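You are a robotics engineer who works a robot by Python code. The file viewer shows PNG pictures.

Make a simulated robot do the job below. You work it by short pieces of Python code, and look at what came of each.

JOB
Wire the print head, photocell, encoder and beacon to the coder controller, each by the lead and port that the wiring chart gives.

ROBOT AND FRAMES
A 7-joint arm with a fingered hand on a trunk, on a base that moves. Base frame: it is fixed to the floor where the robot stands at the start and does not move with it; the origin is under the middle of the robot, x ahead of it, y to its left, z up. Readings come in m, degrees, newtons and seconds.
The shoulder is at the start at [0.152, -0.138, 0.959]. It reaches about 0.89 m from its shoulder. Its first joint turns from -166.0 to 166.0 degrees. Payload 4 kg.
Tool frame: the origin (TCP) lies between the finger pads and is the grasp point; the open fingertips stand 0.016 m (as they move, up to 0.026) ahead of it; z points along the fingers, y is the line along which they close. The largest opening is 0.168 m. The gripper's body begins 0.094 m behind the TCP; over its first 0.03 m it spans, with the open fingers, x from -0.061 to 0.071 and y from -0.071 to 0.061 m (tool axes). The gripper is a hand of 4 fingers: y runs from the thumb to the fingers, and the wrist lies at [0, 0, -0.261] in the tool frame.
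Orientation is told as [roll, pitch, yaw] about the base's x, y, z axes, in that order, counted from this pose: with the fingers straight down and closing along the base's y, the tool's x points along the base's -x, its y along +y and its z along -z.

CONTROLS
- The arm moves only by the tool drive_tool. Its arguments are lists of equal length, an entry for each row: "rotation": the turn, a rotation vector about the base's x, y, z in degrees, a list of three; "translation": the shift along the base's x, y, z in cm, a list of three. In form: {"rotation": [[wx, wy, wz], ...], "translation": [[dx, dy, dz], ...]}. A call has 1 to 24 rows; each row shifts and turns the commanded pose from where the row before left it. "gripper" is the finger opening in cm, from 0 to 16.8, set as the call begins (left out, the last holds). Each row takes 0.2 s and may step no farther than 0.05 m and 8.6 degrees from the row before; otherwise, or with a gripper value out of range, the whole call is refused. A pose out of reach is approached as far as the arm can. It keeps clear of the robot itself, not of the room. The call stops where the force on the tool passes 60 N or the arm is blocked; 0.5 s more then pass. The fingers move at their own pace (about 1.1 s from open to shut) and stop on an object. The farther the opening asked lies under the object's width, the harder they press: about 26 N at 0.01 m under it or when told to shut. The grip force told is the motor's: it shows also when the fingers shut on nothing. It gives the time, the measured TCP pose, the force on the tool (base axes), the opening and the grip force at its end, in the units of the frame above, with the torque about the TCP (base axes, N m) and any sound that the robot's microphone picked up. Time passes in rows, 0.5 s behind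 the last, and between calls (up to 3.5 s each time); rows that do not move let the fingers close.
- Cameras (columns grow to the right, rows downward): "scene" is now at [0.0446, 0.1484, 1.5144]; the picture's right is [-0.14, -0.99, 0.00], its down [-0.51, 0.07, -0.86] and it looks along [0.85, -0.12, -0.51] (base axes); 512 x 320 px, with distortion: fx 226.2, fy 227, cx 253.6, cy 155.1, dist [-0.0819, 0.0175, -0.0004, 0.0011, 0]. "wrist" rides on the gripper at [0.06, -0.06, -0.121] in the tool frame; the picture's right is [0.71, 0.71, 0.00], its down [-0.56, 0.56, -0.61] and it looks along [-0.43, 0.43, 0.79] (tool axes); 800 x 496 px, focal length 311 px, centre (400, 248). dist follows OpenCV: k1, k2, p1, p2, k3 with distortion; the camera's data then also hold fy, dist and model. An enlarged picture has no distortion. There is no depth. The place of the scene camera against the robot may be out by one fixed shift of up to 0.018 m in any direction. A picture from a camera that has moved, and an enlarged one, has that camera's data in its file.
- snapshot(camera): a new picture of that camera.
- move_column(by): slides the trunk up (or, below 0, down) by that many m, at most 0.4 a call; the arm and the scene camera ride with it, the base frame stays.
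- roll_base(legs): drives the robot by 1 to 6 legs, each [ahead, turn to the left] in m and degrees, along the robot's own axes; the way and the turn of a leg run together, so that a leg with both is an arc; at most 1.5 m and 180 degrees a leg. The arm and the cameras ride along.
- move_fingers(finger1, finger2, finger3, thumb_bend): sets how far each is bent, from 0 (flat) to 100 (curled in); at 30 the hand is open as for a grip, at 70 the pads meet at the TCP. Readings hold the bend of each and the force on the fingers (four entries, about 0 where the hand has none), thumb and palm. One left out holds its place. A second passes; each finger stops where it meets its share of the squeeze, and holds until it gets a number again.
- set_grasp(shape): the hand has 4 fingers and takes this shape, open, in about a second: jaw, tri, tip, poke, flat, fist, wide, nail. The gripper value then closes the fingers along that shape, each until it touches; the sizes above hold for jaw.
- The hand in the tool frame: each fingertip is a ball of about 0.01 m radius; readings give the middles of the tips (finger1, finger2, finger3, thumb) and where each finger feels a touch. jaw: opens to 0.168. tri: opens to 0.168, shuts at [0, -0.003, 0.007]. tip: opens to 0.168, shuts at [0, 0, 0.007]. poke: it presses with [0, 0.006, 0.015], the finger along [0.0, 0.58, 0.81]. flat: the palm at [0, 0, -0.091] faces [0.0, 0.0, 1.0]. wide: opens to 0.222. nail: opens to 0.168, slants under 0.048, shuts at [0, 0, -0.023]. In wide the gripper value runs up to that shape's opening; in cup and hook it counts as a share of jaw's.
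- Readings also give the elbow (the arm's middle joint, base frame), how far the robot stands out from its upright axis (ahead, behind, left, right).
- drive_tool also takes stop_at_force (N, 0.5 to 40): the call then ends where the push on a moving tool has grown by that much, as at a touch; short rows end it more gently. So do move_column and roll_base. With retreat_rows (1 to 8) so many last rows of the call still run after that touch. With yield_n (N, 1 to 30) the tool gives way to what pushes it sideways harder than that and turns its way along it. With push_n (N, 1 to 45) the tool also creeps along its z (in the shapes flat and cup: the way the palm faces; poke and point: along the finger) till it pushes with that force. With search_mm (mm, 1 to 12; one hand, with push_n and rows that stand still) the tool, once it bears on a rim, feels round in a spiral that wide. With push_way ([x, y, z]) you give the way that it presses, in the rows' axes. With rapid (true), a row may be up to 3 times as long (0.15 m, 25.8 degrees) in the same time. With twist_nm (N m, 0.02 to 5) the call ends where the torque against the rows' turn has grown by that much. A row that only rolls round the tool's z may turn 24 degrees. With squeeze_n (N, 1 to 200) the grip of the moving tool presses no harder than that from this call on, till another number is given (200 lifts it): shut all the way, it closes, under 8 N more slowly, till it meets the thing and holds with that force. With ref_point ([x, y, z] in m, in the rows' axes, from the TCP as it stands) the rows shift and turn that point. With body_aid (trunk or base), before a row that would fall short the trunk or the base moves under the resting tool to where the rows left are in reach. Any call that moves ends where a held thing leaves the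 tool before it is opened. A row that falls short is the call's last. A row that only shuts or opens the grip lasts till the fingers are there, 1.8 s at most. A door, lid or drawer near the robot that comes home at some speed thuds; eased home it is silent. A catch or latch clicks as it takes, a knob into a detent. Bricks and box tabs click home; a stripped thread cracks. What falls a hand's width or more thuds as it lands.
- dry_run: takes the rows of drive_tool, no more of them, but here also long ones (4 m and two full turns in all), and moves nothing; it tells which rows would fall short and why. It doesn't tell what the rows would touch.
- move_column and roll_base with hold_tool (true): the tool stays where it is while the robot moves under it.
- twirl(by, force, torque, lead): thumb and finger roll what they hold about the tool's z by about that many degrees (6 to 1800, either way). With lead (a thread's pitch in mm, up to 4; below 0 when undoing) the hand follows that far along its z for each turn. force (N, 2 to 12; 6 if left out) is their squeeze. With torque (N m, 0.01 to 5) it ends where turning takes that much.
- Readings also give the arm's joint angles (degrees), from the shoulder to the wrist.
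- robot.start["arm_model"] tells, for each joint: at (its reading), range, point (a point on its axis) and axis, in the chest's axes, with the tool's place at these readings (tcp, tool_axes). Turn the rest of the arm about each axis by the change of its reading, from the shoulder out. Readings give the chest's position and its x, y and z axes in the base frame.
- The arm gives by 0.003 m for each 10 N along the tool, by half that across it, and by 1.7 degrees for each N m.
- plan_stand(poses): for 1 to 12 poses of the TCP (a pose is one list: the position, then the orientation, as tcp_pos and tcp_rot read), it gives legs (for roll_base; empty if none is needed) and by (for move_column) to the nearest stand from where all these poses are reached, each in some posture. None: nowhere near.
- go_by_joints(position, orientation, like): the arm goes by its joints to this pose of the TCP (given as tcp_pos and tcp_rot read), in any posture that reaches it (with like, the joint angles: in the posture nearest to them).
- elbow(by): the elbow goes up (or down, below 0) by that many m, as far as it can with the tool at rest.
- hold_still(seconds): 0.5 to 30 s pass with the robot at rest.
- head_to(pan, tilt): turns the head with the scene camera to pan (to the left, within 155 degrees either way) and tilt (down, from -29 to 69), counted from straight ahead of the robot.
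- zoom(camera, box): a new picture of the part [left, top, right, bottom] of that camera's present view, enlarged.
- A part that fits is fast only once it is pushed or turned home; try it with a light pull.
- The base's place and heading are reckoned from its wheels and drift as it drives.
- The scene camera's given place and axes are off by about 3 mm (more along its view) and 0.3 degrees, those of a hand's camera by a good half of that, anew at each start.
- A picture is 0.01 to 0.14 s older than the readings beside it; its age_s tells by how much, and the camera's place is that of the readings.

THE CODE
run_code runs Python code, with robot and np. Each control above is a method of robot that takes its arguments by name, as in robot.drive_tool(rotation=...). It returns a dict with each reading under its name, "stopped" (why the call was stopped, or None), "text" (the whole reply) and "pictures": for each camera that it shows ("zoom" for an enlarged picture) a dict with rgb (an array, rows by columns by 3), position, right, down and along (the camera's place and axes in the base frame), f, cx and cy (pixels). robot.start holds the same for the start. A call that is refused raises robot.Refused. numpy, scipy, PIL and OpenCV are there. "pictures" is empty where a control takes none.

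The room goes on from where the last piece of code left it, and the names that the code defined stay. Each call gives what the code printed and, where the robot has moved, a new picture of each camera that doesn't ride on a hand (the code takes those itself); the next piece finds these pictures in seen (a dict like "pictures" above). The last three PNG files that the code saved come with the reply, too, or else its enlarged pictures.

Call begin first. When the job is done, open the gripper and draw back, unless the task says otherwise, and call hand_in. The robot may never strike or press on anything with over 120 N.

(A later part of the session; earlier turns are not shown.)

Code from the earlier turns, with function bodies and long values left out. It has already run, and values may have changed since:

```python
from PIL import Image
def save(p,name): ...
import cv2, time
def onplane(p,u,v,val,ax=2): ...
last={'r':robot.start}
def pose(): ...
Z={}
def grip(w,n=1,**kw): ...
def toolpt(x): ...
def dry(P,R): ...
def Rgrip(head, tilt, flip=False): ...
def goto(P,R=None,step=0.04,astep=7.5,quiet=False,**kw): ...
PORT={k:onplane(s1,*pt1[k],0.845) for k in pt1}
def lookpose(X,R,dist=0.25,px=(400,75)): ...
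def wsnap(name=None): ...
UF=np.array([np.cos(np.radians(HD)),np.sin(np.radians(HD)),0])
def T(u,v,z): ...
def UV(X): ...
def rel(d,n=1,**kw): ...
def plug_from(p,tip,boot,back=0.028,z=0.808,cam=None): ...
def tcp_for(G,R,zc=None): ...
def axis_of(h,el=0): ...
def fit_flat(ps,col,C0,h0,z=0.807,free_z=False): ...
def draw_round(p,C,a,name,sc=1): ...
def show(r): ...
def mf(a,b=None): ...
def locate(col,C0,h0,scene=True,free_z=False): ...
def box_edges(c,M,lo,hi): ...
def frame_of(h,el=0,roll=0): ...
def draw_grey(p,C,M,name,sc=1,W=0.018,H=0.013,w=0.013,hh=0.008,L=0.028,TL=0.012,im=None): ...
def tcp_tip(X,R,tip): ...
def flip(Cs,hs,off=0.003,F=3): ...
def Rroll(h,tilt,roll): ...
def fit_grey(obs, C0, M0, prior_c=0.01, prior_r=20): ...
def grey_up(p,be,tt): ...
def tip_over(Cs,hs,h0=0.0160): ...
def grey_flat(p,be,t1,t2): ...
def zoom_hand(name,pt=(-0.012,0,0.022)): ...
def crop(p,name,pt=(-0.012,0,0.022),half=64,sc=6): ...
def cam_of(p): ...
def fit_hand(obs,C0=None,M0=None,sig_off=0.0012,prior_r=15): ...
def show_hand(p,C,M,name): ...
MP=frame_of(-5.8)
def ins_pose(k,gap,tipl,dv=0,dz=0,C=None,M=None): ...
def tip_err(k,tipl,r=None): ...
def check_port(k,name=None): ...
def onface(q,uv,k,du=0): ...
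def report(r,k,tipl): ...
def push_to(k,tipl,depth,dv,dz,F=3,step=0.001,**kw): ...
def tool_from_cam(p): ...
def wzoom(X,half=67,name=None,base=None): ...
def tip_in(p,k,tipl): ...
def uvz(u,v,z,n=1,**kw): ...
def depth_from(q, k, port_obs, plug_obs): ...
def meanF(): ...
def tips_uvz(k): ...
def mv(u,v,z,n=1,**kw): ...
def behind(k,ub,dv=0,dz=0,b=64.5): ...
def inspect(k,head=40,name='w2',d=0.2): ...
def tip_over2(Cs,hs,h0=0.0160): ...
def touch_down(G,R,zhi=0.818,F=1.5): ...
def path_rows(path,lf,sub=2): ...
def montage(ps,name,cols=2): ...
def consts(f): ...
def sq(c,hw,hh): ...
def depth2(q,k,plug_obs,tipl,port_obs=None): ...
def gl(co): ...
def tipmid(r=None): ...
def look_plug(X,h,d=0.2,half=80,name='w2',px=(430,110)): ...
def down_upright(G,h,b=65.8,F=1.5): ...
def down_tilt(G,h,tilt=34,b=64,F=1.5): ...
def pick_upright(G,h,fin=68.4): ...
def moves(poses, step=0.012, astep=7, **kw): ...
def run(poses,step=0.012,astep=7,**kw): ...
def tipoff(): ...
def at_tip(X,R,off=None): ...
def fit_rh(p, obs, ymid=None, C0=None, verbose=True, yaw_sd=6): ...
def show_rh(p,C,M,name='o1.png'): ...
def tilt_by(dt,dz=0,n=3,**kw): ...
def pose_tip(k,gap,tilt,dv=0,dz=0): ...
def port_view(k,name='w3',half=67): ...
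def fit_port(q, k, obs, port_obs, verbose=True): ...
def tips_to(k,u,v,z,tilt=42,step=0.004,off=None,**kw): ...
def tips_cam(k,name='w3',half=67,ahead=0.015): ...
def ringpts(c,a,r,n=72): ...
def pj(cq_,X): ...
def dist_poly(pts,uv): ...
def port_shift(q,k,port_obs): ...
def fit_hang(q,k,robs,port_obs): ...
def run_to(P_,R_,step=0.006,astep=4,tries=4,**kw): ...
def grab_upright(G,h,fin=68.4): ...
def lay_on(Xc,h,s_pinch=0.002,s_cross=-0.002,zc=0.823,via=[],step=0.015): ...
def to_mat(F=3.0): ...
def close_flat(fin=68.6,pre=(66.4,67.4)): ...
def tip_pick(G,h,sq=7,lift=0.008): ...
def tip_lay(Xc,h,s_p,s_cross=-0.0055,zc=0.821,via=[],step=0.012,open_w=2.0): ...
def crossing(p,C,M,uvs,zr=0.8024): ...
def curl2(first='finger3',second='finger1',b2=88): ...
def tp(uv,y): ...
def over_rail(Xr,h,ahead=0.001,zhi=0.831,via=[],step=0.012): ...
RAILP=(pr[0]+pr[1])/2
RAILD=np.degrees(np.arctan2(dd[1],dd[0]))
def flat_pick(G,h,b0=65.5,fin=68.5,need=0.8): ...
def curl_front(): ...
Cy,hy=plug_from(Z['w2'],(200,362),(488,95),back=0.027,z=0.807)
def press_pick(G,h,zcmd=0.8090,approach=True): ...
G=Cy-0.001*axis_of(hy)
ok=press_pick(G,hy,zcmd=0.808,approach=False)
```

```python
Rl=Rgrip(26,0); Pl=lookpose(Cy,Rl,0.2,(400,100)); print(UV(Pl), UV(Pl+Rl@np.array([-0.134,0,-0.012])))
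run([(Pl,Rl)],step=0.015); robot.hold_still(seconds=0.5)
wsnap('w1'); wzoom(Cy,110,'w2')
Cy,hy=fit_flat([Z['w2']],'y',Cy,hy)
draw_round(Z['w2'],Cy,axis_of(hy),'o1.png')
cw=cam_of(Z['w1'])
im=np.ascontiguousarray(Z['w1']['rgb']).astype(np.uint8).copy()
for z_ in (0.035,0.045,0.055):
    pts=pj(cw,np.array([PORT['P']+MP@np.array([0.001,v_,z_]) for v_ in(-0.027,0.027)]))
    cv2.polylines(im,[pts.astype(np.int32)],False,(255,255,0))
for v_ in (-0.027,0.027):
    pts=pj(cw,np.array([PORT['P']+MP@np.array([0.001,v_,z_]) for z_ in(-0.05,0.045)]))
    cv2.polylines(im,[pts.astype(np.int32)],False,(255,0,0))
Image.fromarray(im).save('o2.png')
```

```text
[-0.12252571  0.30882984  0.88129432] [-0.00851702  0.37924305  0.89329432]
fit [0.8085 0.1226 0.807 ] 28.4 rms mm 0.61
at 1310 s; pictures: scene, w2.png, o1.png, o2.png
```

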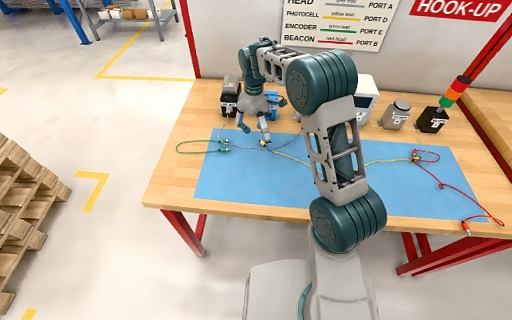

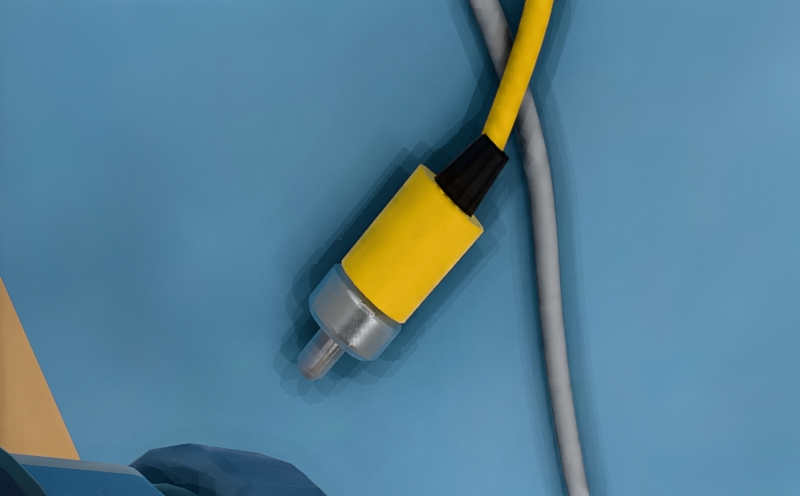

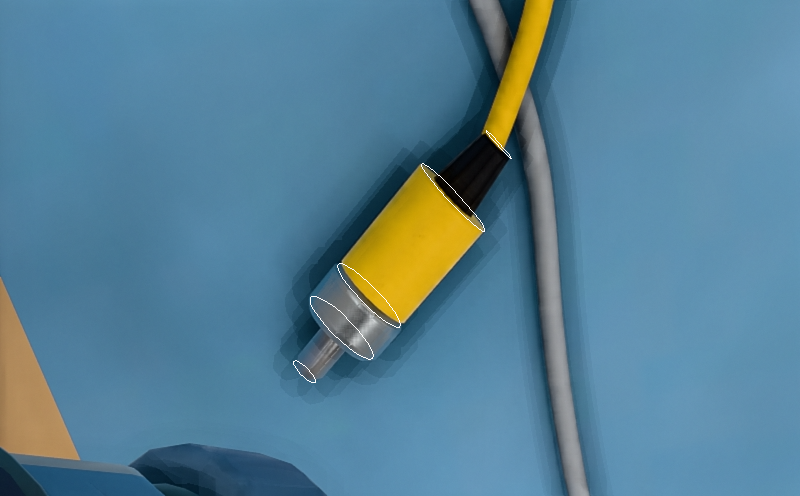

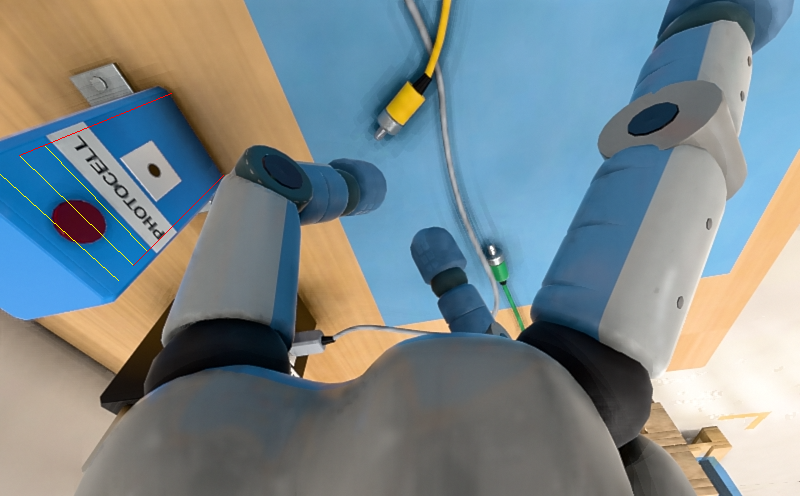

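```python
print(UV(onface(cw,(112,300),'P')) if False else (port_shift(Z['w1'],'P',[((112,300),(0,0))])*1000).round(1),(port_shift(Z['w1'],'P',[((79,220),(0,0))])*1000).round(1))
def tip_place(X,h,via=[],zhi=0.832,step=0.012,open_w=2.6):
    Ru=Rgrip(h,0); off=tipoff(); P_,R_=pose(); tm=tipmid()
    run([(P_+np.array([0,0,max(0.001,zhi-tm[2])]),R_)]+[(at_tip([Y[0],Y[1],zhi],Rgrip(hh,0),off),Rgrip(hh,0)) for Y,hh in via]+[(at_tip([X[0],X[1],zhi],Ru,off),Ru),(at_tip([X[0],X[1],0.8125],Ru,off),Ru)],step=step,astep=8); show(last['r'])
    grip(1.5,2); grip(open_w,2)
    rel([0,0,0.03],2)
ok=tip_pick(Cy+0.002*axis_of(hy),hy,sq=4,lift=0.008)
Xs=T(-0.21,0.235,0.807)
if ok: tip_place(Xs,45)
Rl=Rgrip(45,0); Pl=lookpose(Xs,Rl,0.2,(400,100)); print(UV(Pl), UV(Pl+Rl@np.array([-0.134,0,-0.012])))
run([(Pl,Rl)],step=0.015); robot.hold_still(seconds=1.5)
wsnap('w1'); wzoom(Xs,130,'w2')
```

```text
[ 0.  30.4 63.7] [ 0.  -0.4 48.1]
t 1312.2 pos [0.8099, 0.1239, 0.8231] rot [0.1, 0.1, 28.3] F [0.2, 0.0, -0.6] M [-0.01, 0.02, 0.02] w 0.0271 gf 0.0 stop None
t 1314.0 pos [0.8103, 0.1242, 0.8174] rot [0.1, 0.1, 28.2] F [0.3, 0.0, 2.3] M [-0.02, -0.01, -0.01] w 0.0243 gf 0.1 stop stopped in row 7: the force on the tool changed by as much as was asked; the commanded pose now lies on the row's line, as far along as the tool got
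tips [0.8099 0.1239 0.8106] err [-0.2  0.5]
 b 67.0 69.0 tips [0.0151, 0.0062] [-0.0124, 0.0068] ff 5.4 4.5 touch [[-0.0008, 0.0096, 0.0107], [-0.0002, -0.0052, 0.01]] F [-0.1, 0.6, 1.8] z 0.8179
[0.80916852 0.12529844 0.81140273]
t 1316.4 pos [0.8099, 0.1252, 0.8262] rot [0.1, 0.1, 28.3] F [0.4, 0.2, -0.6] M [0.03, -0.01, 0.01] w 0.006 gf 3.8 stop None
 b 67.0 69.0 tips [0.0151, 0.0062] [-0.0124, 0.0068] ff 4.4 4.4 touch [[0.0001, 0.008, 0.0104], [-0.0003, -0.0067, 0.01]] F [0.4, 0.2, -0.6] z 0.8262
 b 67.0 69.0 tips [0.0151, 0.0062] [-0.0124, 0.0068] ff 4.7 4.5 touch [[-0.0004, 0.0084, 0.0097], [-0.0004, -0.0054, 0.0098]] F [-0.1, -0.6, 0.4] z 0.8198
t 1322.2 pos [0.7288, 0.0918, 0.851] rot [-0.3, -0.4, 45.1] F [0.1, -1.1, 0.8] M [-0.02, -0.01, -0.01] w 0.0269 gf 0.1 stop None
[-0.21414398  0.27651729  0.88129432] [-0.12927094  0.38021188  0.89329432]
at 1325 s; pictures: scene, w1.png, w2.png
```

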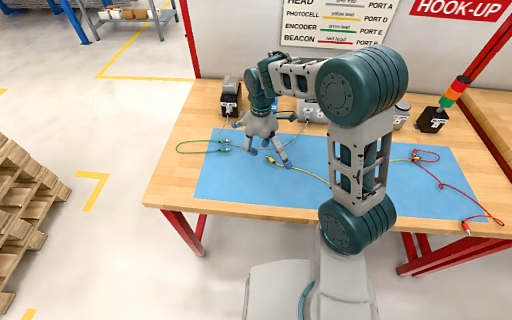

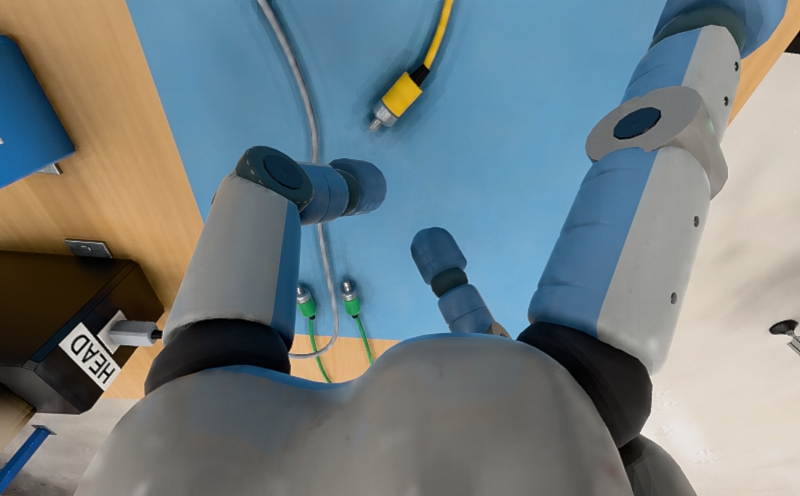

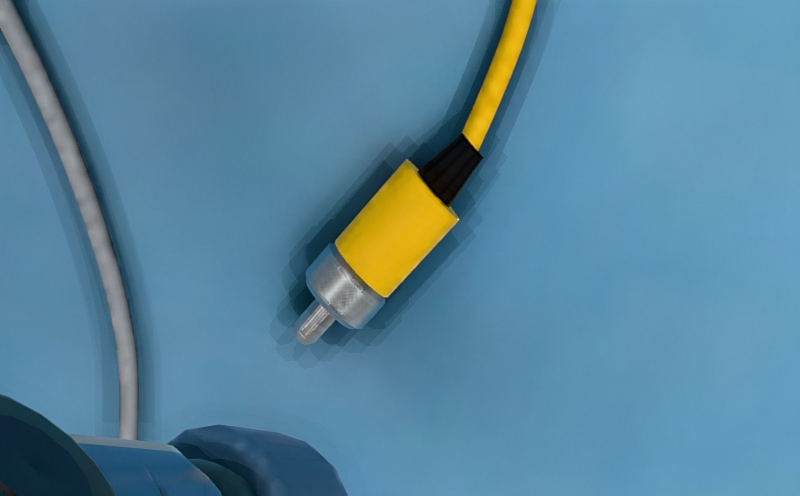

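```python
Cy,hy=plug_from(Z['w2'],(302,342),(473,145),back=0.027,z=0.807)
Cy,hy=fit_flat([Z['w2']],'y',Cy,hy)
cw=cam_of(Z['w2']); pr=[onplane(cw,*uv,0.8024) for uv in [(122,330),(128,432)]]
RAILP=pr[0]*0.3+pr[1]*0.7; dd=pr[1]-pr[0]; RAILD=np.degrees(np.arctan2(dd[1],dd[0])); print(RAILP,RAILD)
ok=tip_pick(Cy-0.006*axis_of(hy),hy,sq=4,lift=0.008)
if ok: over_rail(RAILP,RAILD-36,ahead=-0.001,zhi=0.826)
wsnap('w1'); wzoom(toolpt((0,0,0.01)),80,'w2')
```

```text
len 0.0475 grip [0.7295 0.0945 0.807 ] uv [-0.209  0.235  0.807] head 47.1
fit [0.7296 0.094  0.807 ] 45.7 rms mm 0.64
[0.78681464 0.12901015 0.8024    ] 83.73216847286506
t 1327.6 pos [0.7259, 0.0893, 0.8228] rot [-0.3, 0.3, 45.6] F [0.4, 0.7, -0.3] M [-0.02, -0.02, 0.02] w 0.0269 gf 0.0 stop None
t 1329.5 pos [0.7266, 0.0896, 0.817] rot [-0.2, 0.3, 45.6] F [-0.3, 0.7, 0.0] M [0.0, 0.02, -0.03] w 0.0274 gf 0.2 stop stopped in row 7: the force on the tool changed by as much as was asked; the commanded pose now lies on the row's line, as far along as the tool got
tips [0.7269 0.0897 0.8111] err [ 1.1 -1.1]
 b 68.0 68.0 tips [0.0143, 0.0059] [-0.0139, 0.0076] ff 4.6 5.7 touch [[-0.0008, 0.0073, 0.0091], [-0.0015, -0.0078, 0.0113]] F [0.4, 0.4, 3.0] z 0.8171
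[0.72681136 0.08994824 0.81034786]
t 1332.3 pos [0.7276, 0.0908, 0.8246] rot [-0.3, 0.2, 45.5] F [-0.2, 0.0, 0.5] M [0.03, 0.03, -0.05] w 0.0091 gf 3.9 stop None
 b 68.0 68.0 tips [0.0143, 0.0059] [-0.0139, 0.0076] ff 3.5 3.6 touch [[-0.0004, 0.0068, 0.0086], [0.0, -0.0066, 0.0088]] F [-0.2, 0.0, 0.5] z 0.8246
 b 68.0 68.0 tips [0.0134, 0.0069] [-0.0133, 0.0076] ff 3.1 3.2 touch [[0.0006, 0.0065, 0.0099], [-0.0002, -0.006, 0.0096]] F [0.5, -0.2, -0.3] z 0.8281
tips [0.7859 0.1285 0.8208] aim [0.7861 0.1283 0.8024]
at 1334 s; pictures: scene, w1.png, w2.png
```

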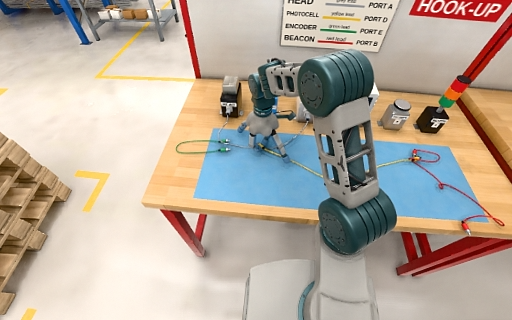

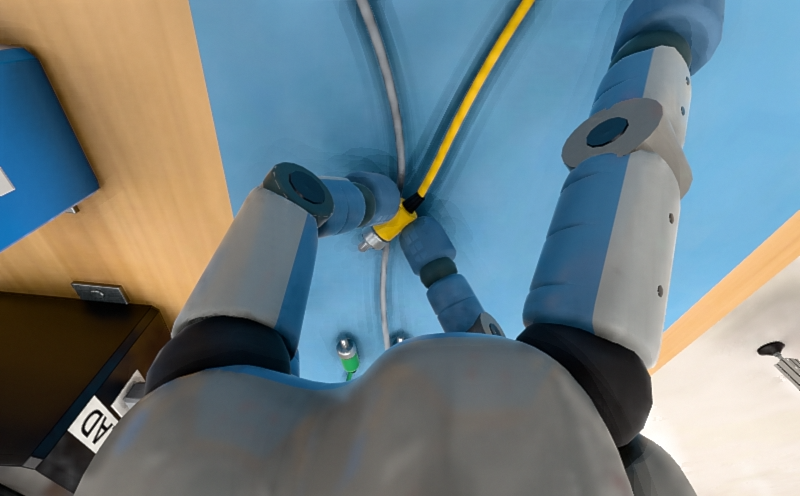

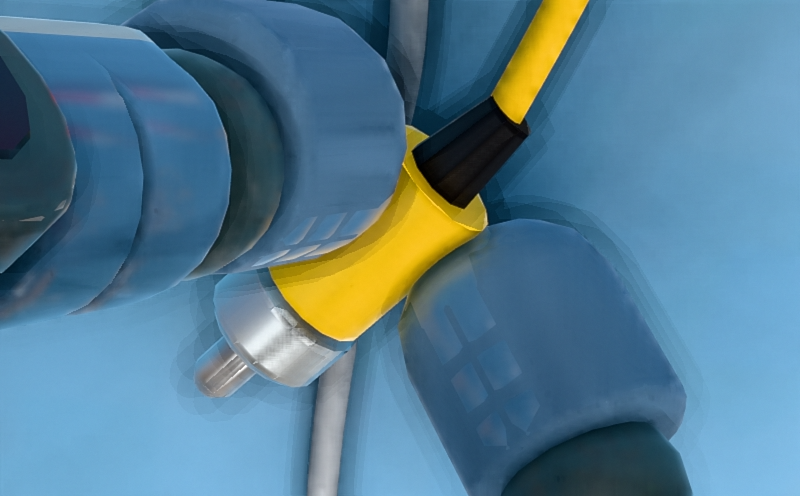

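```python
C_,M_=fit_rh(Z['w2'],[((219,372),0.0245),((511,117),-0.020)],yaw_sd=3)
print(C_,M_)
s,n,a=crossing(Z['w2'],C_,M_,[(408,40),(327,440)])
print(s,n,a)
import types
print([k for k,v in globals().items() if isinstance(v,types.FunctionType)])
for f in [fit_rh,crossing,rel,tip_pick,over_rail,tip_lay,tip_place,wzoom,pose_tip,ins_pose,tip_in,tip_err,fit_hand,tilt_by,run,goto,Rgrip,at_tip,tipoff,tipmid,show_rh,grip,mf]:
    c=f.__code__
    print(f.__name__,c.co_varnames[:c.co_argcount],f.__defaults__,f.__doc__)
print(last['tcp_pos'],last['tcp_rot'])
from PIL import Image
Image.fromarray(Z['w2']['rgb']).save('w2.png')
```

```text
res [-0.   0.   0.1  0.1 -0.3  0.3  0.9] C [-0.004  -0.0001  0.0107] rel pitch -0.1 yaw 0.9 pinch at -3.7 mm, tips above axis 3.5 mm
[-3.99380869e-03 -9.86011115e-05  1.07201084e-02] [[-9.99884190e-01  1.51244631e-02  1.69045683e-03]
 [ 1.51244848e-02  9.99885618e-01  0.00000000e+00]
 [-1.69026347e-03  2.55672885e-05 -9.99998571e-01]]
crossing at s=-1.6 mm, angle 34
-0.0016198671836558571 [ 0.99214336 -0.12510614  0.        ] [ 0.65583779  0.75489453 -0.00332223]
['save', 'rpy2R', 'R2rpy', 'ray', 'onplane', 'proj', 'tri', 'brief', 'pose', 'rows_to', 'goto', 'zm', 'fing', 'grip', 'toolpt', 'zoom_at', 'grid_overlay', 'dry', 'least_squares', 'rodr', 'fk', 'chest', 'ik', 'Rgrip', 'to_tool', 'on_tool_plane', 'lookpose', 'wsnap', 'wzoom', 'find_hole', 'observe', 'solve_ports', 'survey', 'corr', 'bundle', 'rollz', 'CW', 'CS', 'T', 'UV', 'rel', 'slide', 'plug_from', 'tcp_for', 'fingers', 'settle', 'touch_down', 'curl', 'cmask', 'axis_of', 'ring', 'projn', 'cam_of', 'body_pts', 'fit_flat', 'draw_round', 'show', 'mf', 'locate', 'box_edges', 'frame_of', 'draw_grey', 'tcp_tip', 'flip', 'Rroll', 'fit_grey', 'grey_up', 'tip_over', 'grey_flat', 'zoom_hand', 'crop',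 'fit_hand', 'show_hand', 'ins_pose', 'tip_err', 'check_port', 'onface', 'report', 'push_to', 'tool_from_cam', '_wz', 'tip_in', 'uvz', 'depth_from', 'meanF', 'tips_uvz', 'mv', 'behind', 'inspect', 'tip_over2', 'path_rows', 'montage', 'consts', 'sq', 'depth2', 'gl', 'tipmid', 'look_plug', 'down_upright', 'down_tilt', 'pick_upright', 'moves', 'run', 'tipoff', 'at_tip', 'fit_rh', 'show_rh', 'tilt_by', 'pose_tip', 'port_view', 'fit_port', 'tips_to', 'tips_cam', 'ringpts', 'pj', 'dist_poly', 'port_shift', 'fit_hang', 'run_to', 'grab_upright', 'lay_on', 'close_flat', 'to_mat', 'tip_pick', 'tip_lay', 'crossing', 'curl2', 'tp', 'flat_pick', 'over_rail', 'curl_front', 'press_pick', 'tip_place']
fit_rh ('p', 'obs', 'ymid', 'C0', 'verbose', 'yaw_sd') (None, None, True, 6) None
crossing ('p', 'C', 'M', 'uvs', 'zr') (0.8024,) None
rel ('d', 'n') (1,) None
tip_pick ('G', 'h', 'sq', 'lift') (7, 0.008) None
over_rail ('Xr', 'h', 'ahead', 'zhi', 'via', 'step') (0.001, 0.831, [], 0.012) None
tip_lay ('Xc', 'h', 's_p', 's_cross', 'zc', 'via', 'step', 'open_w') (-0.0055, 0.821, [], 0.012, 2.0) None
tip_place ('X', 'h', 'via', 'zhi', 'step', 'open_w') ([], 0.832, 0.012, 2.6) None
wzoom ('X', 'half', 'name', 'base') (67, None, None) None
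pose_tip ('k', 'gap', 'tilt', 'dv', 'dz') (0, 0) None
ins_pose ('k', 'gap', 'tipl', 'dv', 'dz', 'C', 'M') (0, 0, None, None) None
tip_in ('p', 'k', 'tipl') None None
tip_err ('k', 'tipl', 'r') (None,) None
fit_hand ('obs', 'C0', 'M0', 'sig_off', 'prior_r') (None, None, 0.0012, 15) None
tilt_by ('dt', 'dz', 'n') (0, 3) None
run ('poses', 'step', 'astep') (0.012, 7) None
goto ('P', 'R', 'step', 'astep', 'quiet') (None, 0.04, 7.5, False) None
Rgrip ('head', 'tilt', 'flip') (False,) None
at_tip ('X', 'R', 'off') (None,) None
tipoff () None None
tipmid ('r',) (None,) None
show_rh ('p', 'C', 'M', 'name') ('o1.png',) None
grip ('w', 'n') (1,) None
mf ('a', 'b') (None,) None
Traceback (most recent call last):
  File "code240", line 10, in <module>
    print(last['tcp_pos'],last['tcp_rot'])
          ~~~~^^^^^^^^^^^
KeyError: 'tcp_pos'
at 1334 s; pictures: none, as the robot has not moved
```

```python
print(last.keys())
d=n*((s+0.0027)*(a@n))
P,R=pose()
tm=tipmid(); print(tm)
r=rel([d[0],d[1],0.8155-tm[2]],2)
show(r)
r=rel([0,0,-0.007],7,squeeze_n=1.0,stop_at_force=4)
show(r); print(tipmid())
r=robot.drive_tool(rotation=[[0,0,0]]*4,translation=[[0,0,0]]*4,squeeze_n=5,push_n=2)
print(r['text'])
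```

```text
dict_keys(['r'])
[0.78591809 0.12854574 0.82084875]
t 1335.0 pos [0.7863, 0.1279, 0.8224] rot [0.1, 0.1, 48.2] F [-0.5, 0.4, 1.3] M [0.0, 0.0, 0.01] w 0.0075 gf 3.9 stop None
 b 68.0 68.0 tips [0.0134, 0.0069] [-0.0133, 0.0076] ff 3.8 3.2 touch [[-0.0001, 0.007, 0.0095], [0.0003, -0.0061, 0.009]] F [-0.5, 0.4, 1.3] z 0.8224
t 1336.3 pos [0.7866, 0.1276, 0.821] rot [0.0, 0.1, 48.2] F [0.3, -0.8, 2.3] M [0.0, -0.02, 0.01] w 0.0099 gf 0.7 stop stopped in row 4: the force on the tool changed by as much as was asked; the commanded pose now lies on the row's line, as far along as the tool got
 b 68.0 67.0 tips [0.0134, 0.0069] [-0.0151, 0.007] ff 1.8 2.4 touch [[-0.0002, 0.0073, 0.0089], [-0.0001, -0.0064, 0.0092]] F [0.3, -0.8, 2.3] z 0.821
[0.7873922  0.12721077 0.81404957]
t: 1337.6
tcp_pos: [0.7866, 0.1277, 0.8215]
tcp_rot: [0.1, 0.2, 48.2]
force: [0.4, -0.7, 1.8]
mean force: [0.48, 0.08, 2.28]
moment: [-0.01, -0.01, 0.04]
gripper_width: 0.01
grip_force: 5.0
shape: tip
bend: [22.0, 68.0, 19.0, 67.0]
finger forces: [0.0, 4.6, 0.0, 0.0, 5.3, 0.0]
fingertips: [[0.1034, 0.0004, 0.0021], [0.0, 0.014, 0.0058], [-0.1075, -0.0004, -0.0002], [-0.0001, -0.0142, 0.0066]]
touch: [-, [-0.0002, 0.0076, 0.0091], -, [0.0005, -0.0069, 0.009]]
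joint angles: [5.1, -35.6, 31.2, 98.9, 0.0, 50.0, -112.4]
elbow: [0.5691, 0.0207, 1.2404]
joints allow a turn about the tool's z of: [300.0, -60.0]
trunk travel left (down, up): [-0.518, 0.072]
robot x, y, heading: [0.1941, -0.0133, -4.8]
stands out: [0.657, 0.26, 0.294, 0.267]
chest position: [0.1972, -0.0165, 1.0331]
chest axes: [[0.9966, -0.0822, 0.0], [0.0822, 0.9966, -0.0001], [0.0, 0.0001, 1.0]]
head pan, tilt: [4.9, 52.1]
at 1338 s; pictures: scene
```

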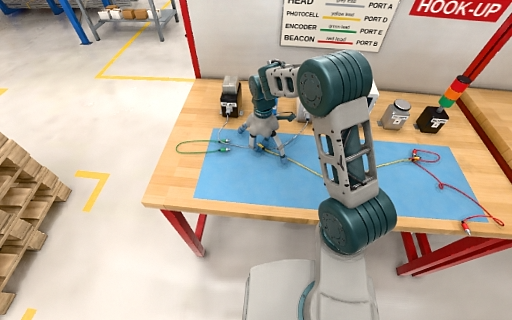

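```python
r=rel([0,0,0.012],3,squeeze_n=6)
show(r)
Z['w2']=wzoom(tipmid(),67,'w2.png')
print(Z['w2'].keys())
```

```text
t 1338.7 pos [0.7862, 0.1275, 0.8316] rot [0.1, 0.2, 48.2] F [0.2, -0.5, -0.1] M [0.01, -0.04, 0.0] w 0.008 gf 6.3 stop None
 b 68.0 68.0 tips [0.0132, 0.0067] [-0.0142, 0.0066] ff 5.1 4.9 touch [[0.0006, 0.0064, 0.0095], [0.0001, -0.0074, 0.009]] F [0.2, -0.5, -0.1] z 0.8316
dict_keys(['position', 'right', 'down', 'along', 'f', 'cx', 'cy', 'age_s', 'rgb', 'tcp'])
at 1339 s; pictures: scene, w2.png.png
```

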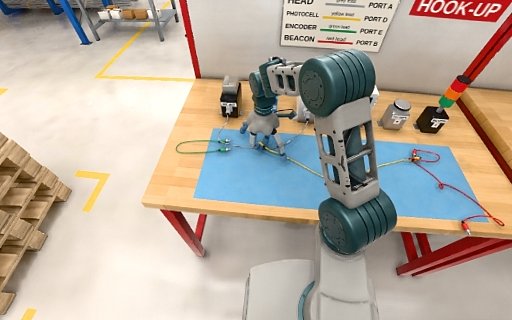

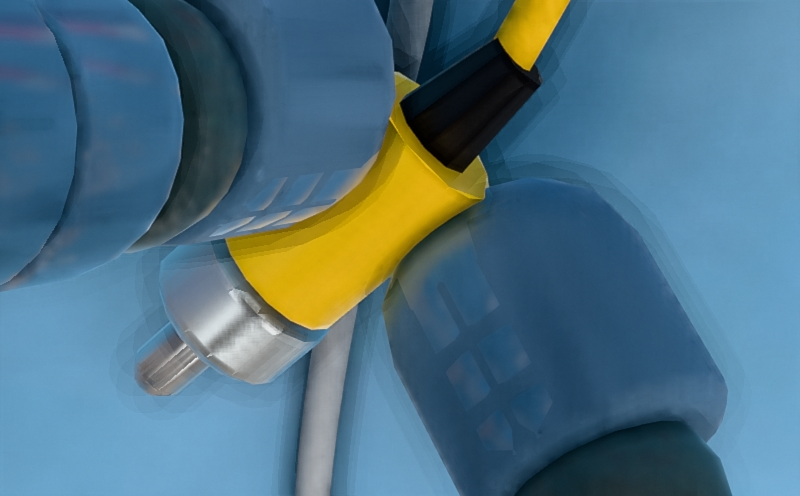

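```python
C_,M_=fit_rh(Z['w2'],[((158,374),0.0245),((519,53),-0.020)],yaw_sd=3)
show_rh(Z['w2'],C_,M_)
print(last['r']['text'])
```

```text
res [ 0.1  0.   0.   0.1 -0.4 -0.3  0.9] C [-0.004  -0.0008  0.0099] rel pitch -5.0 yaw -0.8 pinch at -3.6 mm, tips above axis 3.6 mm
t: 1338.7
tcp_pos: [0.7862, 0.1275, 0.8316]
tcp_rot: [0.1, 0.2, 48.2]
force: [0.2, -0.5, -0.1]
moment: [0.01, -0.04, 0.0]
gripper_width: 0.008
grip_force: 6.3
shape: tip
bend: [26.0, 68.0, 27.0, 68.0]
finger forces: [0.0, 5.1, 0.0, 0.1, 4.9, 0.0]
fingertips: [[0.0993, 0.0, 0.0048], [-0.0001, 0.0132, 0.0067], [-0.0978, -0.0003, 0.0051], [-0.0001, -0.0142, 0.0066]]
touch: [-, [0.0006, 0.0064, 0.0095], -, [0.0001, -0.0074, 0.009]]
joint angles: [5.2, -35.5, 30.1, 98.5, 0.0, 51.6, -112.6]
elbow: [0.5659, 0.0211, 1.2422]
joints allow a turn about the tool's z of: [300.0, -60.0]
trunk travel left (down, up): [-0.518, 0.072]
robot x, y, heading: [0.1941, -0.0133, -4.8]
stands out: [0.652, 0.26, 0.285, 0.267]
chest position: [0.1973, -0.0165, 1.0331]
chest axes: [[0.9966, -0.0821, -0.0001], [0.0821, 0.9966, -0.0001], [0.0001, 0.0001, 1.0]]
head pan, tilt: [4.9, 52.1]
at 1339 s; pictures: o1.png
```

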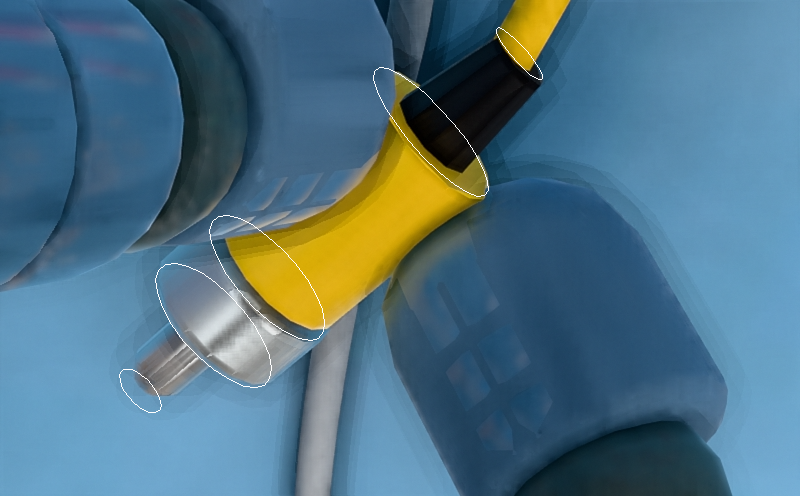

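```python
tm=tipmid(); print(tm)
r=rel([0,0,0.8160-tm[2]],3,gripper=0,squeeze_n=4)
show(r); print(tipmid(), r['bend'])
r=robot.drive_tool(rotation=[[0,0,0]]*2,translation=[[0,0,0]]*2,squeeze_n=1.0); last['r']=r
show(r)
for i in range(4):
    tm=tipmid(r)
    dz=0.8119-tm[2]
    if dz>-0.0004: break
    r=rel([0,0,max(dz,-0.003)],5,squeeze_n=1.0,stop_at_force=8)
    show(r); print(tipmid(r), r['bend'])
    if r['force'][2]>7: break
Z['w3']=wzoom(tipmid(),67,'w3')
```

```text
[0.78661526 0.12723171 0.82494883]
t 1339.8 pos [0.787, 0.1282, 0.8226] rot [0.1, 0.2, 48.2] F [0.4, 0.2, -0.4] M [-0.01, -0.01, 0.02] w 0.009 gf 3.8 stop None
 b 68.0 68.0 tips [0.0132, 0.0067] [-0.0142, 0.0066] ff 3.8 3.7 touch [[0.0006, 0.0066, 0.0101], [0.0003, -0.007, 0.0094]] F [0.4, 0.2, -0.4] z 0.8226
[0.78741526 0.12793171 0.81594883] [22.0, 68.0, 22.0, 68.0]
 b 68.0 68.0 tips [0.0142, 0.0073] [-0.0137, 0.0075] ff 1.5 1.6 touch [[-0.0003, 0.0058, 0.0103], [0.0, -0.0069, 0.0107]] F [0.1, 0.0, -0.9] z 0.8226
t 1342.0 pos [0.7869, 0.1285, 0.8208] rot [0.0, 0.0, 48.2] F [0.6, 1.0, 5.1] M [0.0, -0.03, 0.01] w 0.0079 gf 1.0 stop None
 b 68.0 68.0 tips [0.0137, 0.0074] [-0.0154, 0.0074] ff 2.7 3.0 touch [[-0.0001, 0.0057, 0.0094], [-0.0004, -0.0066, 0.0105]] F [0.6, 1.0, 5.1] z 0.8208
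[0.78726704 0.12763526 0.8134    ] [7.0, 68.0, 9.0, 68.0]
t 1343.2 pos [0.7859, 0.1274, 0.8211] rot [0.0, 0.0, 48.2] F [1.1, 0.7, 3.6] M [-0.03, -0.01, 0.0] w 0.0079 gf 0.9 stop None
 b 68.0 68.0 tips [0.0137, 0.0074] [-0.0154, 0.0074] ff 2.7 3.0 touch [[-0.0001, 0.006, 0.0092], [0.0004, -0.0067, 0.0099]] F [1.1, 0.7, 3.6] z 0.8211
[0.78626704 0.12653526 0.8137    ] [7.0, 68.0, 9.0, 68.0]
t 1344.4 pos [0.7865, 0.128, 0.818] rot [0.0, 0.2, 48.1] F [-0.1, -1.9, 5.0] M [-0.06, -0.01, 0.0] w 0.0076 gf 0.7 stop None
 b 68.0 68.0 tips [0.0137, 0.0067] [-0.0154, 0.0074] ff 2.6 5.6 touch [[-0.0014, 0.0106, 0.0127], [-0.0011, -0.0125, 0.0157]] F [-0.1, -1.9, 5.0] z 0.818
[0.78678232 0.12704187 0.81095179] [7.0, 68.0, 9.0, 68.0]
at 1344 s; pictures: scene, w3.png
```

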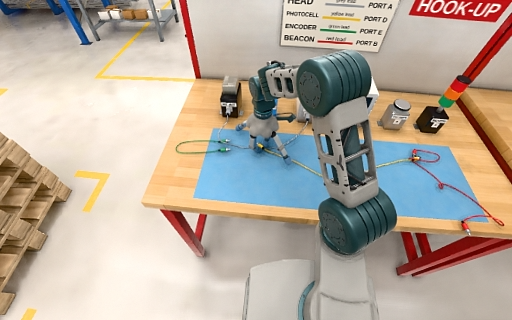

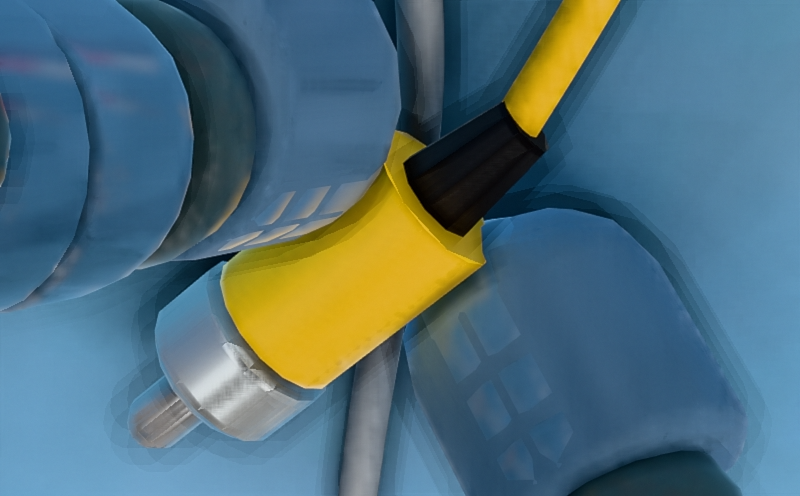

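```python
r=robot.drive_tool(rotation=[[0,0,0]]*3,translation=[[0,0,0]]*3,squeeze_n=6); last['r']=r
show(r)
r=rel([0,0,0.015],5)
show(r); print(r['bend'])
Z['w3']=wzoom(tipmid(),67,'w3')
```

```text
b 68.0 67.0 tips [0.0134, 0.0056] [-0.0137, 0.0066] ff 10.0 6.6 touch [[-0.0005, 0.0101, 0.0102], [0.0002, -0.006, 0.0064]] F [-1.0, 0.0, 3.7] z 0.8174
t 1347.0 pos [0.7859, 0.1279, 0.8317] rot [0.0, 0.2, 48.2] F [0.4, -0.7, 0.7] M [0.04, 0.01, 0.0] w 0.0095 gf 6.1 stop None
 b 68.0 67.0 tips [0.0146, 0.0069] [-0.013, 0.0062] ff 5.5 5.5 touch [[0.0003, 0.0068, 0.0066], [0.0005, -0.0067, 0.006]] F [0.4, -0.7, 0.7] z 0.8317
[27.0, 68.0, 27.0, 67.0]
at 1347 s; pictures: scene, w3.png
```

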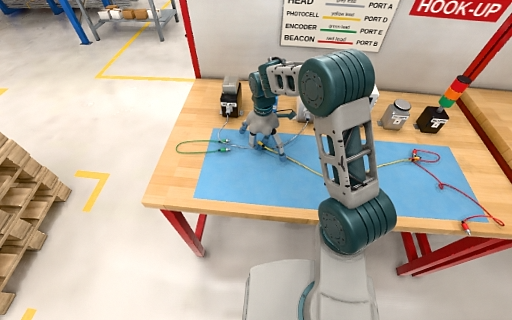

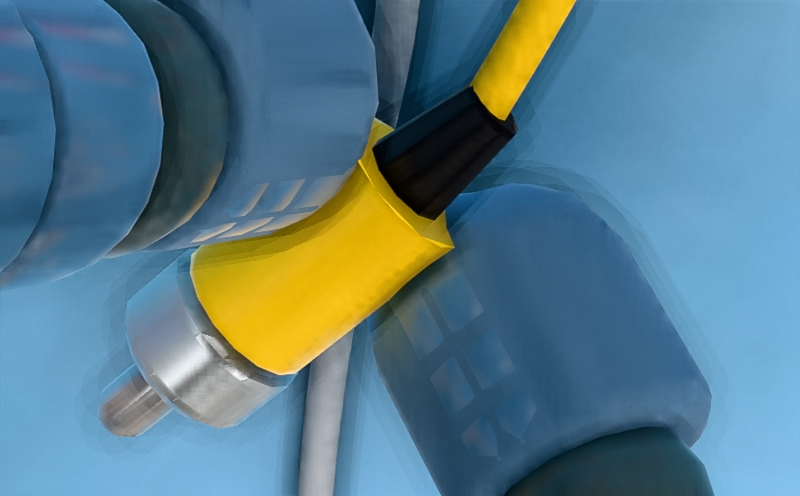

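```python
C_,M_=fit_rh(Z['w3'],[((122,413),0.0245),((494,103),-0.020)],yaw_sd=3)
print(UV(tipmid()),UV(PORT['P']))
P,R=pose()
X0=tipmid()
R1=Rgrip(48.2,0); R2=Rgrip(-5.8,15)
print(R2)
X1=X0+np.array([0,0,0.05])
X2=T(-0.115,0.242,0.905)
print(X2)
off=tipoff(); print(off)
print(at_tip(X2,R2,off))
```

```text
res [ 0.2  0.  -0.1  0.1 -0.3 -0.8  0.3] C [-0.0065  0.0003  0.0072] rel pitch -5.3 yaw -2.5 pinch at -6.4 mm, tips above axis 1.3 mm
[-0.15731803  0.27410407  0.82515004] [-1.89838831e-04  2.60537758e-01  8.49903915e-01]
[[-0.96098097  0.1010563   0.25749408]
 [ 0.09761289  0.99488071 -0.02615529]
 [-0.25881905 -0.         -0.96592583]]
[0.82420861 0.09226783 0.905     ]
[0.      0.0008  0.00655]
[0.82244117 0.09164325 0.91132681]
at 1347 s; pictures: none, as the robot has not moved
```

```python
r=run([(at_tip(X1,R1,off),R1),(at_tip(X2,R2,off),R2)],step=0.02,astep=7,gripper=0,squeeze_n=7)
show(r); print(r['bend'],r['fingertips'])
Z['w4']=wzoom(tipmid(),120,'w4')
p=wsnap(); save(p['rgb'],'ws.png') if False else Image.fromarray(p['rgb']).save('ws.png')
```

```text
b 68.0 67.0 tips [0.0136, 0.0053] [-0.0142, 0.0055] ff 6.7 6.6 touch [[0.0008, 0.0071, 0.0062], [0.0001, -0.0076, 0.0063]] F [-0.1, 0.2, 0.2] z 0.9127
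[27.0, 68.0, 27.0, 67.0] [[0.0976, -0.0001, 0.0047], [0.0002, 0.0136, 0.0053], [-0.0978, -0.0001, 0.0052], [0.0005, -0.0142, 0.0055]]
at 1350 s; pictures: scene, w4.png, ws.png
```

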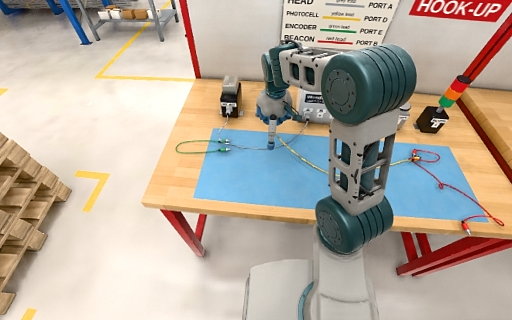

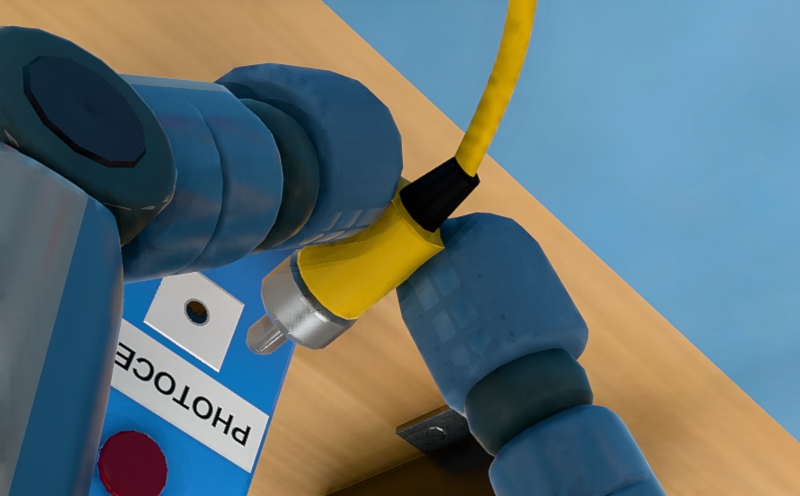

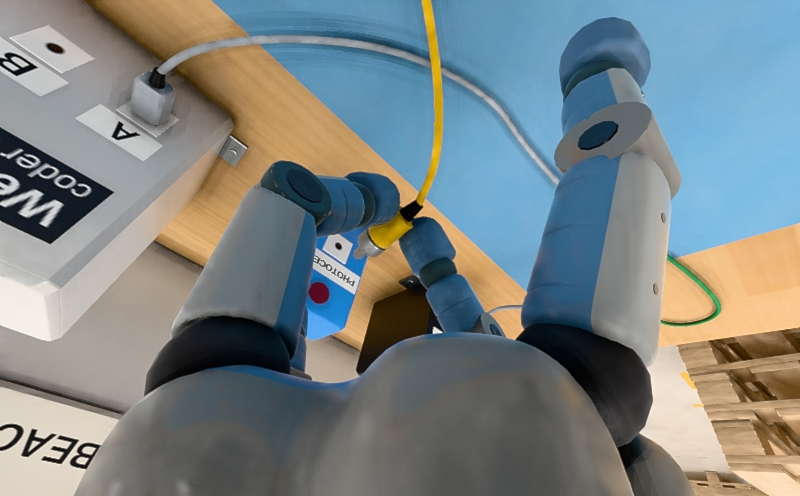

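```python
r=robot.drive_tool(rotation=[[0,0,0]],translation=[[0,0,0]],squeeze_n=8); last['r']=r
r=robot.move_fingers(finger3=0); last['r']=r
show(r); print(r['bend'],r['fingertips'],r['grip_force'])
Z['w4']=wzoom(tipmid(),67,'w4')
```

```text
b 69.0 68.0 tips [0.0136, 0.0053] [-0.0142, 0.0055] ff 7.3 7.2 touch [[-0.0003, 0.0065, 0.0059], [-0.0004, -0.0069, 0.0056]] F [-0.1, -0.4, -0.9] z 0.9126
[27.0, 69.0, 18.0, 68.0] [[0.0976, -0.0001, 0.0047], [0.0002, 0.0136, 0.0053], [-0.1084, 0.0007, -0.002], [0.0005, -0.0142, 0.0055]] 7.4
at 1351 s; pictures: scene, w4.png
```

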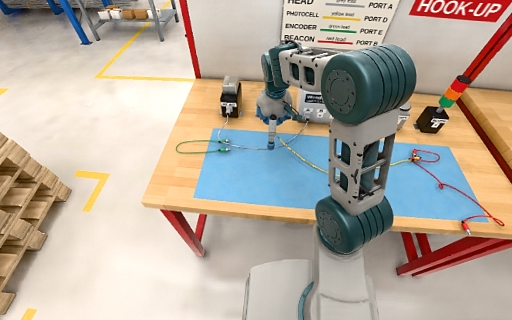

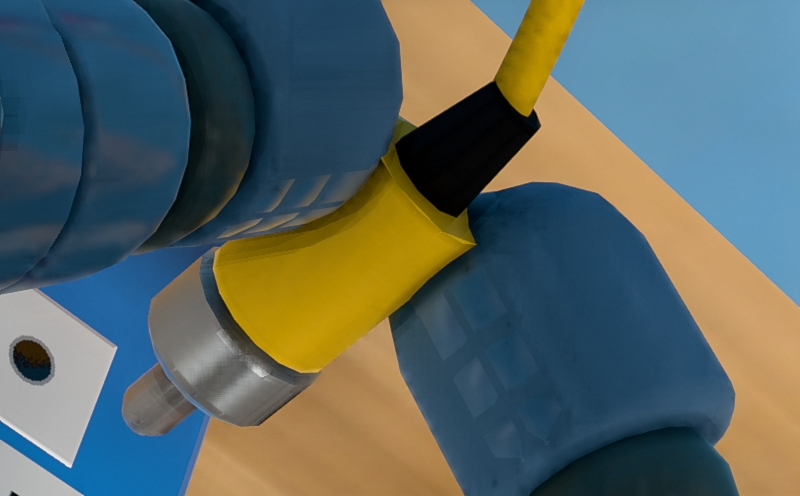

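```python
C_,M_=fit_rh(Z['w4'],[((146,411),0.0245),((517,97),-0.020)],yaw_sd=3)
r=robot.hold_still(seconds=1.0); last['r']=r
print(r['bend'],r['fingertips'],r['grip_force'],r['force'],r.get('mean_force'))
print(r.keys())
```

```text
res [ 0.1  0.  -0.1  0.1 -0.3 -0.6  0.3] C [-0.006  -0.0007  0.0062] rel pitch -4.8 yaw -1.8 pinch at -6.2 mm, tips above axis 1.4 mm
[27.0, 69.0, 16.0, 68.0] [[0.0976, -0.0001, 0.0047], [0.0002, 0.0136, 0.0053], [-0.1121, 0.0006, -0.0025], [0.0005, -0.0142, 0.0055]] 7.0 [-1.1, -0.1, -1.1] None
dict_keys(['stopped', 'text', 't', 'tcp_pos', 'tcp_rot', 'force', 'mean force', 'moment', 'gripper_width', 'grip_force', 'shape', 'bend', 'finger forces', 'fingertips', 'touch', 'joint angles', 'elbow', 'trunk travel left (down, up)', 'robot x, y, heading', 'stands out', 'chest position', 'chest axes', 'head pan, tilt', 'pictures'])
at 1352 s; pictures: scene
```

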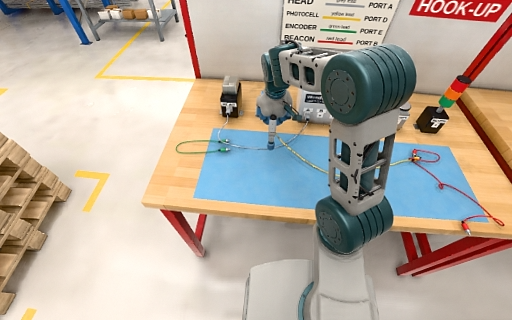

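```python
for i in range(2):
    r=robot.move_fingers(finger3=0); last['r']=r
    print(r['bend'],r['fingertips'],r['grip_force'],r['touch'])
    if r['bend'][2]<5: break
print(uvz if 0 else '', UV(toolpt(np.array(r['fingertips'][2]))))
```

```text
[27.0, 69.0, 8.0, 68.0] [[0.0976, -0.0001, 0.0047], [0.0002, 0.0136, 0.0053], [-0.1215, 0.0003, -0.0093], [0.0005, -0.0142, 0.0055]] 7.5 [None, [-0.0009, 0.0068, 0.0057], None, [0.0003, -0.007, 0.0057]]
[27.0, 69.0, 1.0, 68.0] [[0.0976, -0.0001, 0.0047], [0.0002, 0.0136, 0.0053], [-0.1261, 0.0002, -0.0151], [0.0005, -0.0142, 0.0055]] 7.5 [None, [0.0, 0.007, 0.0058], None, [-0.0008, -0.0069, 0.0057]]
 [0.00106762 0.24088795 0.9599279 ]
at 1354 s; pictures: scene
```

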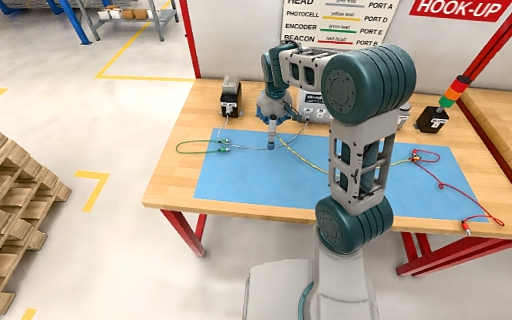

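```python
FW=T(1,0,0)-T(0,0,0); UP=np.array([0,0,1.0]); LF=T(0,1,0)-T(0,0,0)
def piv_pose(Xp,phi,t,Lc,h=-5.8,off=None):
    th=np.radians(phi-t)
    X=Xp-Lc*(np.cos(th)*FW-np.sin(th)*UP)
    R=Rgrip(h,t)
    return at_tip(X,R,tipoff() if off is None else off),R
Lc=0.0245+0.0062
off=tipoff()
Xp=T(-0.010,0.243,0.903)
pa=piv_pose(Xp+UP*0.008,-5,15,Lc,off=off); pb=piv_pose(Xp,-5,6,Lc,off=off)
r=run([pa,pb],step=0.015,astep=5)
show(r); print(UV(tipmid()),UV(toolpt(np.array(r['fingertips'][2]))))
r=rel(FW*0.012,20,stop_at_force=2)
show(r); print(UV(tipmid()))
Z['w4']=wzoom(tipmid(),67,'w4')
```

```text
b 69.0 68.0 tips [0.0136, 0.0053] [-0.0142, 0.0055] ff 7.3 7.4 touch [[0.0001, 0.007, 0.0062], [0.0, -0.007, 0.0064]] F [0.5, -0.8, -0.4] z 0.9021
[-0.03935414  0.24315648  0.89669189] [0.08419995 0.24247091 0.93051524]
t 1359.0 pos [0.9056, 0.0866, 0.9019] rot [0.4, -6.2, -6.1] F [-0.4, -0.7, -0.2] M [0.0, 0.01, -0.02] w 0.083 gf 7.1 stop stopped in row 14: the force on the tool changed by as much as was asked; the commanded pose now lies on the row's line, as far along as the tool got
 b 69.0 68.0 tips [0.0136, 0.0053] [-0.0142, 0.0055] ff 7.1 7.3 touch [[0.0, 0.0069, 0.0063], [-0.0001, -0.0067, 0.0069]] F [-0.4, -0.7, -0.2] z 0.9019
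[-0.03321449  0.24418003  0.89649183]
at 1359 s; pictures: scene, w4.png
```

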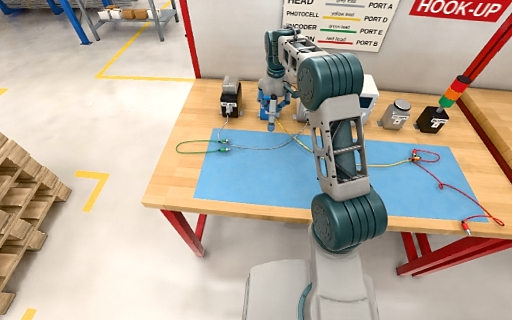

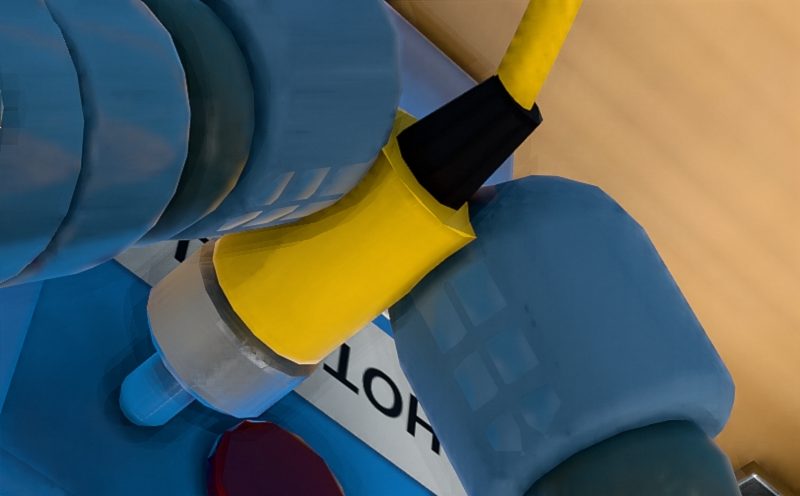

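```python
r=robot.drive_tool(rotation=[[0,0,0]]*3,translation=[[0,0,0]]*3,push_n=2,push_way=FW.tolist()); last['r']=r
show(r); print(UV(tipmid()), r.get('mean force'))
ths=np.radians(np.linspace(-11,20,9))
tr=[(-Lc*((np.cos(b)-np.cos(a))*FW-(np.sin(b)-np.sin(a))*UP)*100).tolist() for a,b in zip(ths[:-1],ths[1:])]
r=robot.drive_tool(rotation=[[0,0,0]]*8,translation=tr,push_n=2,push_way=FW.tolist()); last['r']=r
show(r); print(UV(tipmid()), r['stopped'])
Z['w4']=wzoom(tipmid(),67,'w4')
```

```text
b 69.0 68.0 tips [0.0136, 0.0053] [-0.0142, 0.0055] ff 7.0 7.6 touch [[0.0005, 0.0071, 0.006], [-0.0004, -0.0076, 0.0061]] F [-1.6, -0.2, -0.8] z 0.9017
[-0.03313485  0.24438897  0.89629183] [-1.56, 0.03, -0.14]
 b 69.0 68.0 tips [0.0136, 0.0053] [-0.0142, 0.0055] ff 7.3 7.3 touch [[0.0, 0.0061, 0.0054], [0.0, -0.0069, 0.0068]] F [-2.9, 0.2, -0.6] z 0.9171
[-0.03332344  0.24417017  0.91169143] None
at 1362 s; pictures: scene, w4.png
```

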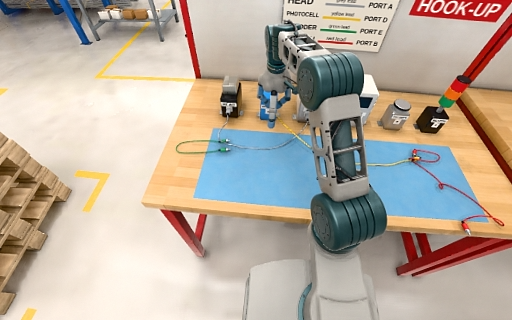

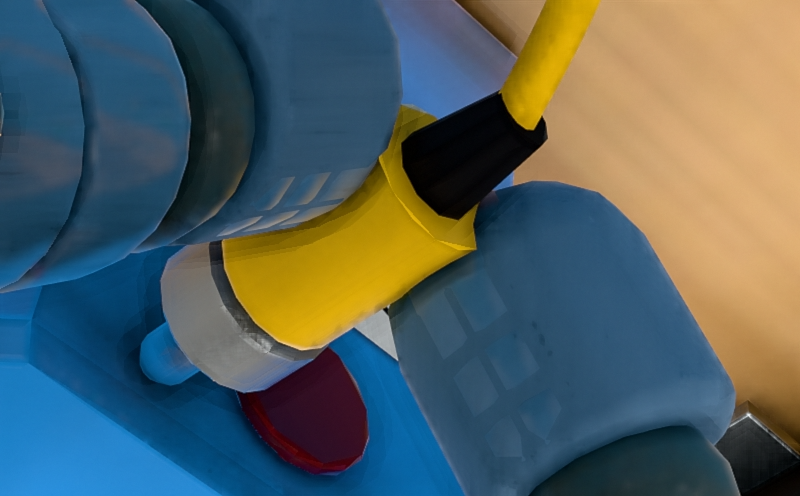

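```python
C_,M_=fit_rh(Z['w4'],[((164,357),0.0245),((524,114),-0.020)],yaw_sd=2)
show_rh(Z['w4'],C_,M_)
print(UV(toolpt(C_+M_[:,0]*0.0245)))
```

```text
res [ 0.2  0.1 -0.1  0.  -0.2 -0.7  0.3] C [-0.0052 -0.0006  0.0075] rel pitch 9.1 yaw -1.3 pinch at -5.9 mm, tips above axis 1.2 mm
[-0.00309363  0.24313975  0.90891273]
at 1362 s; pictures: o1.png
```

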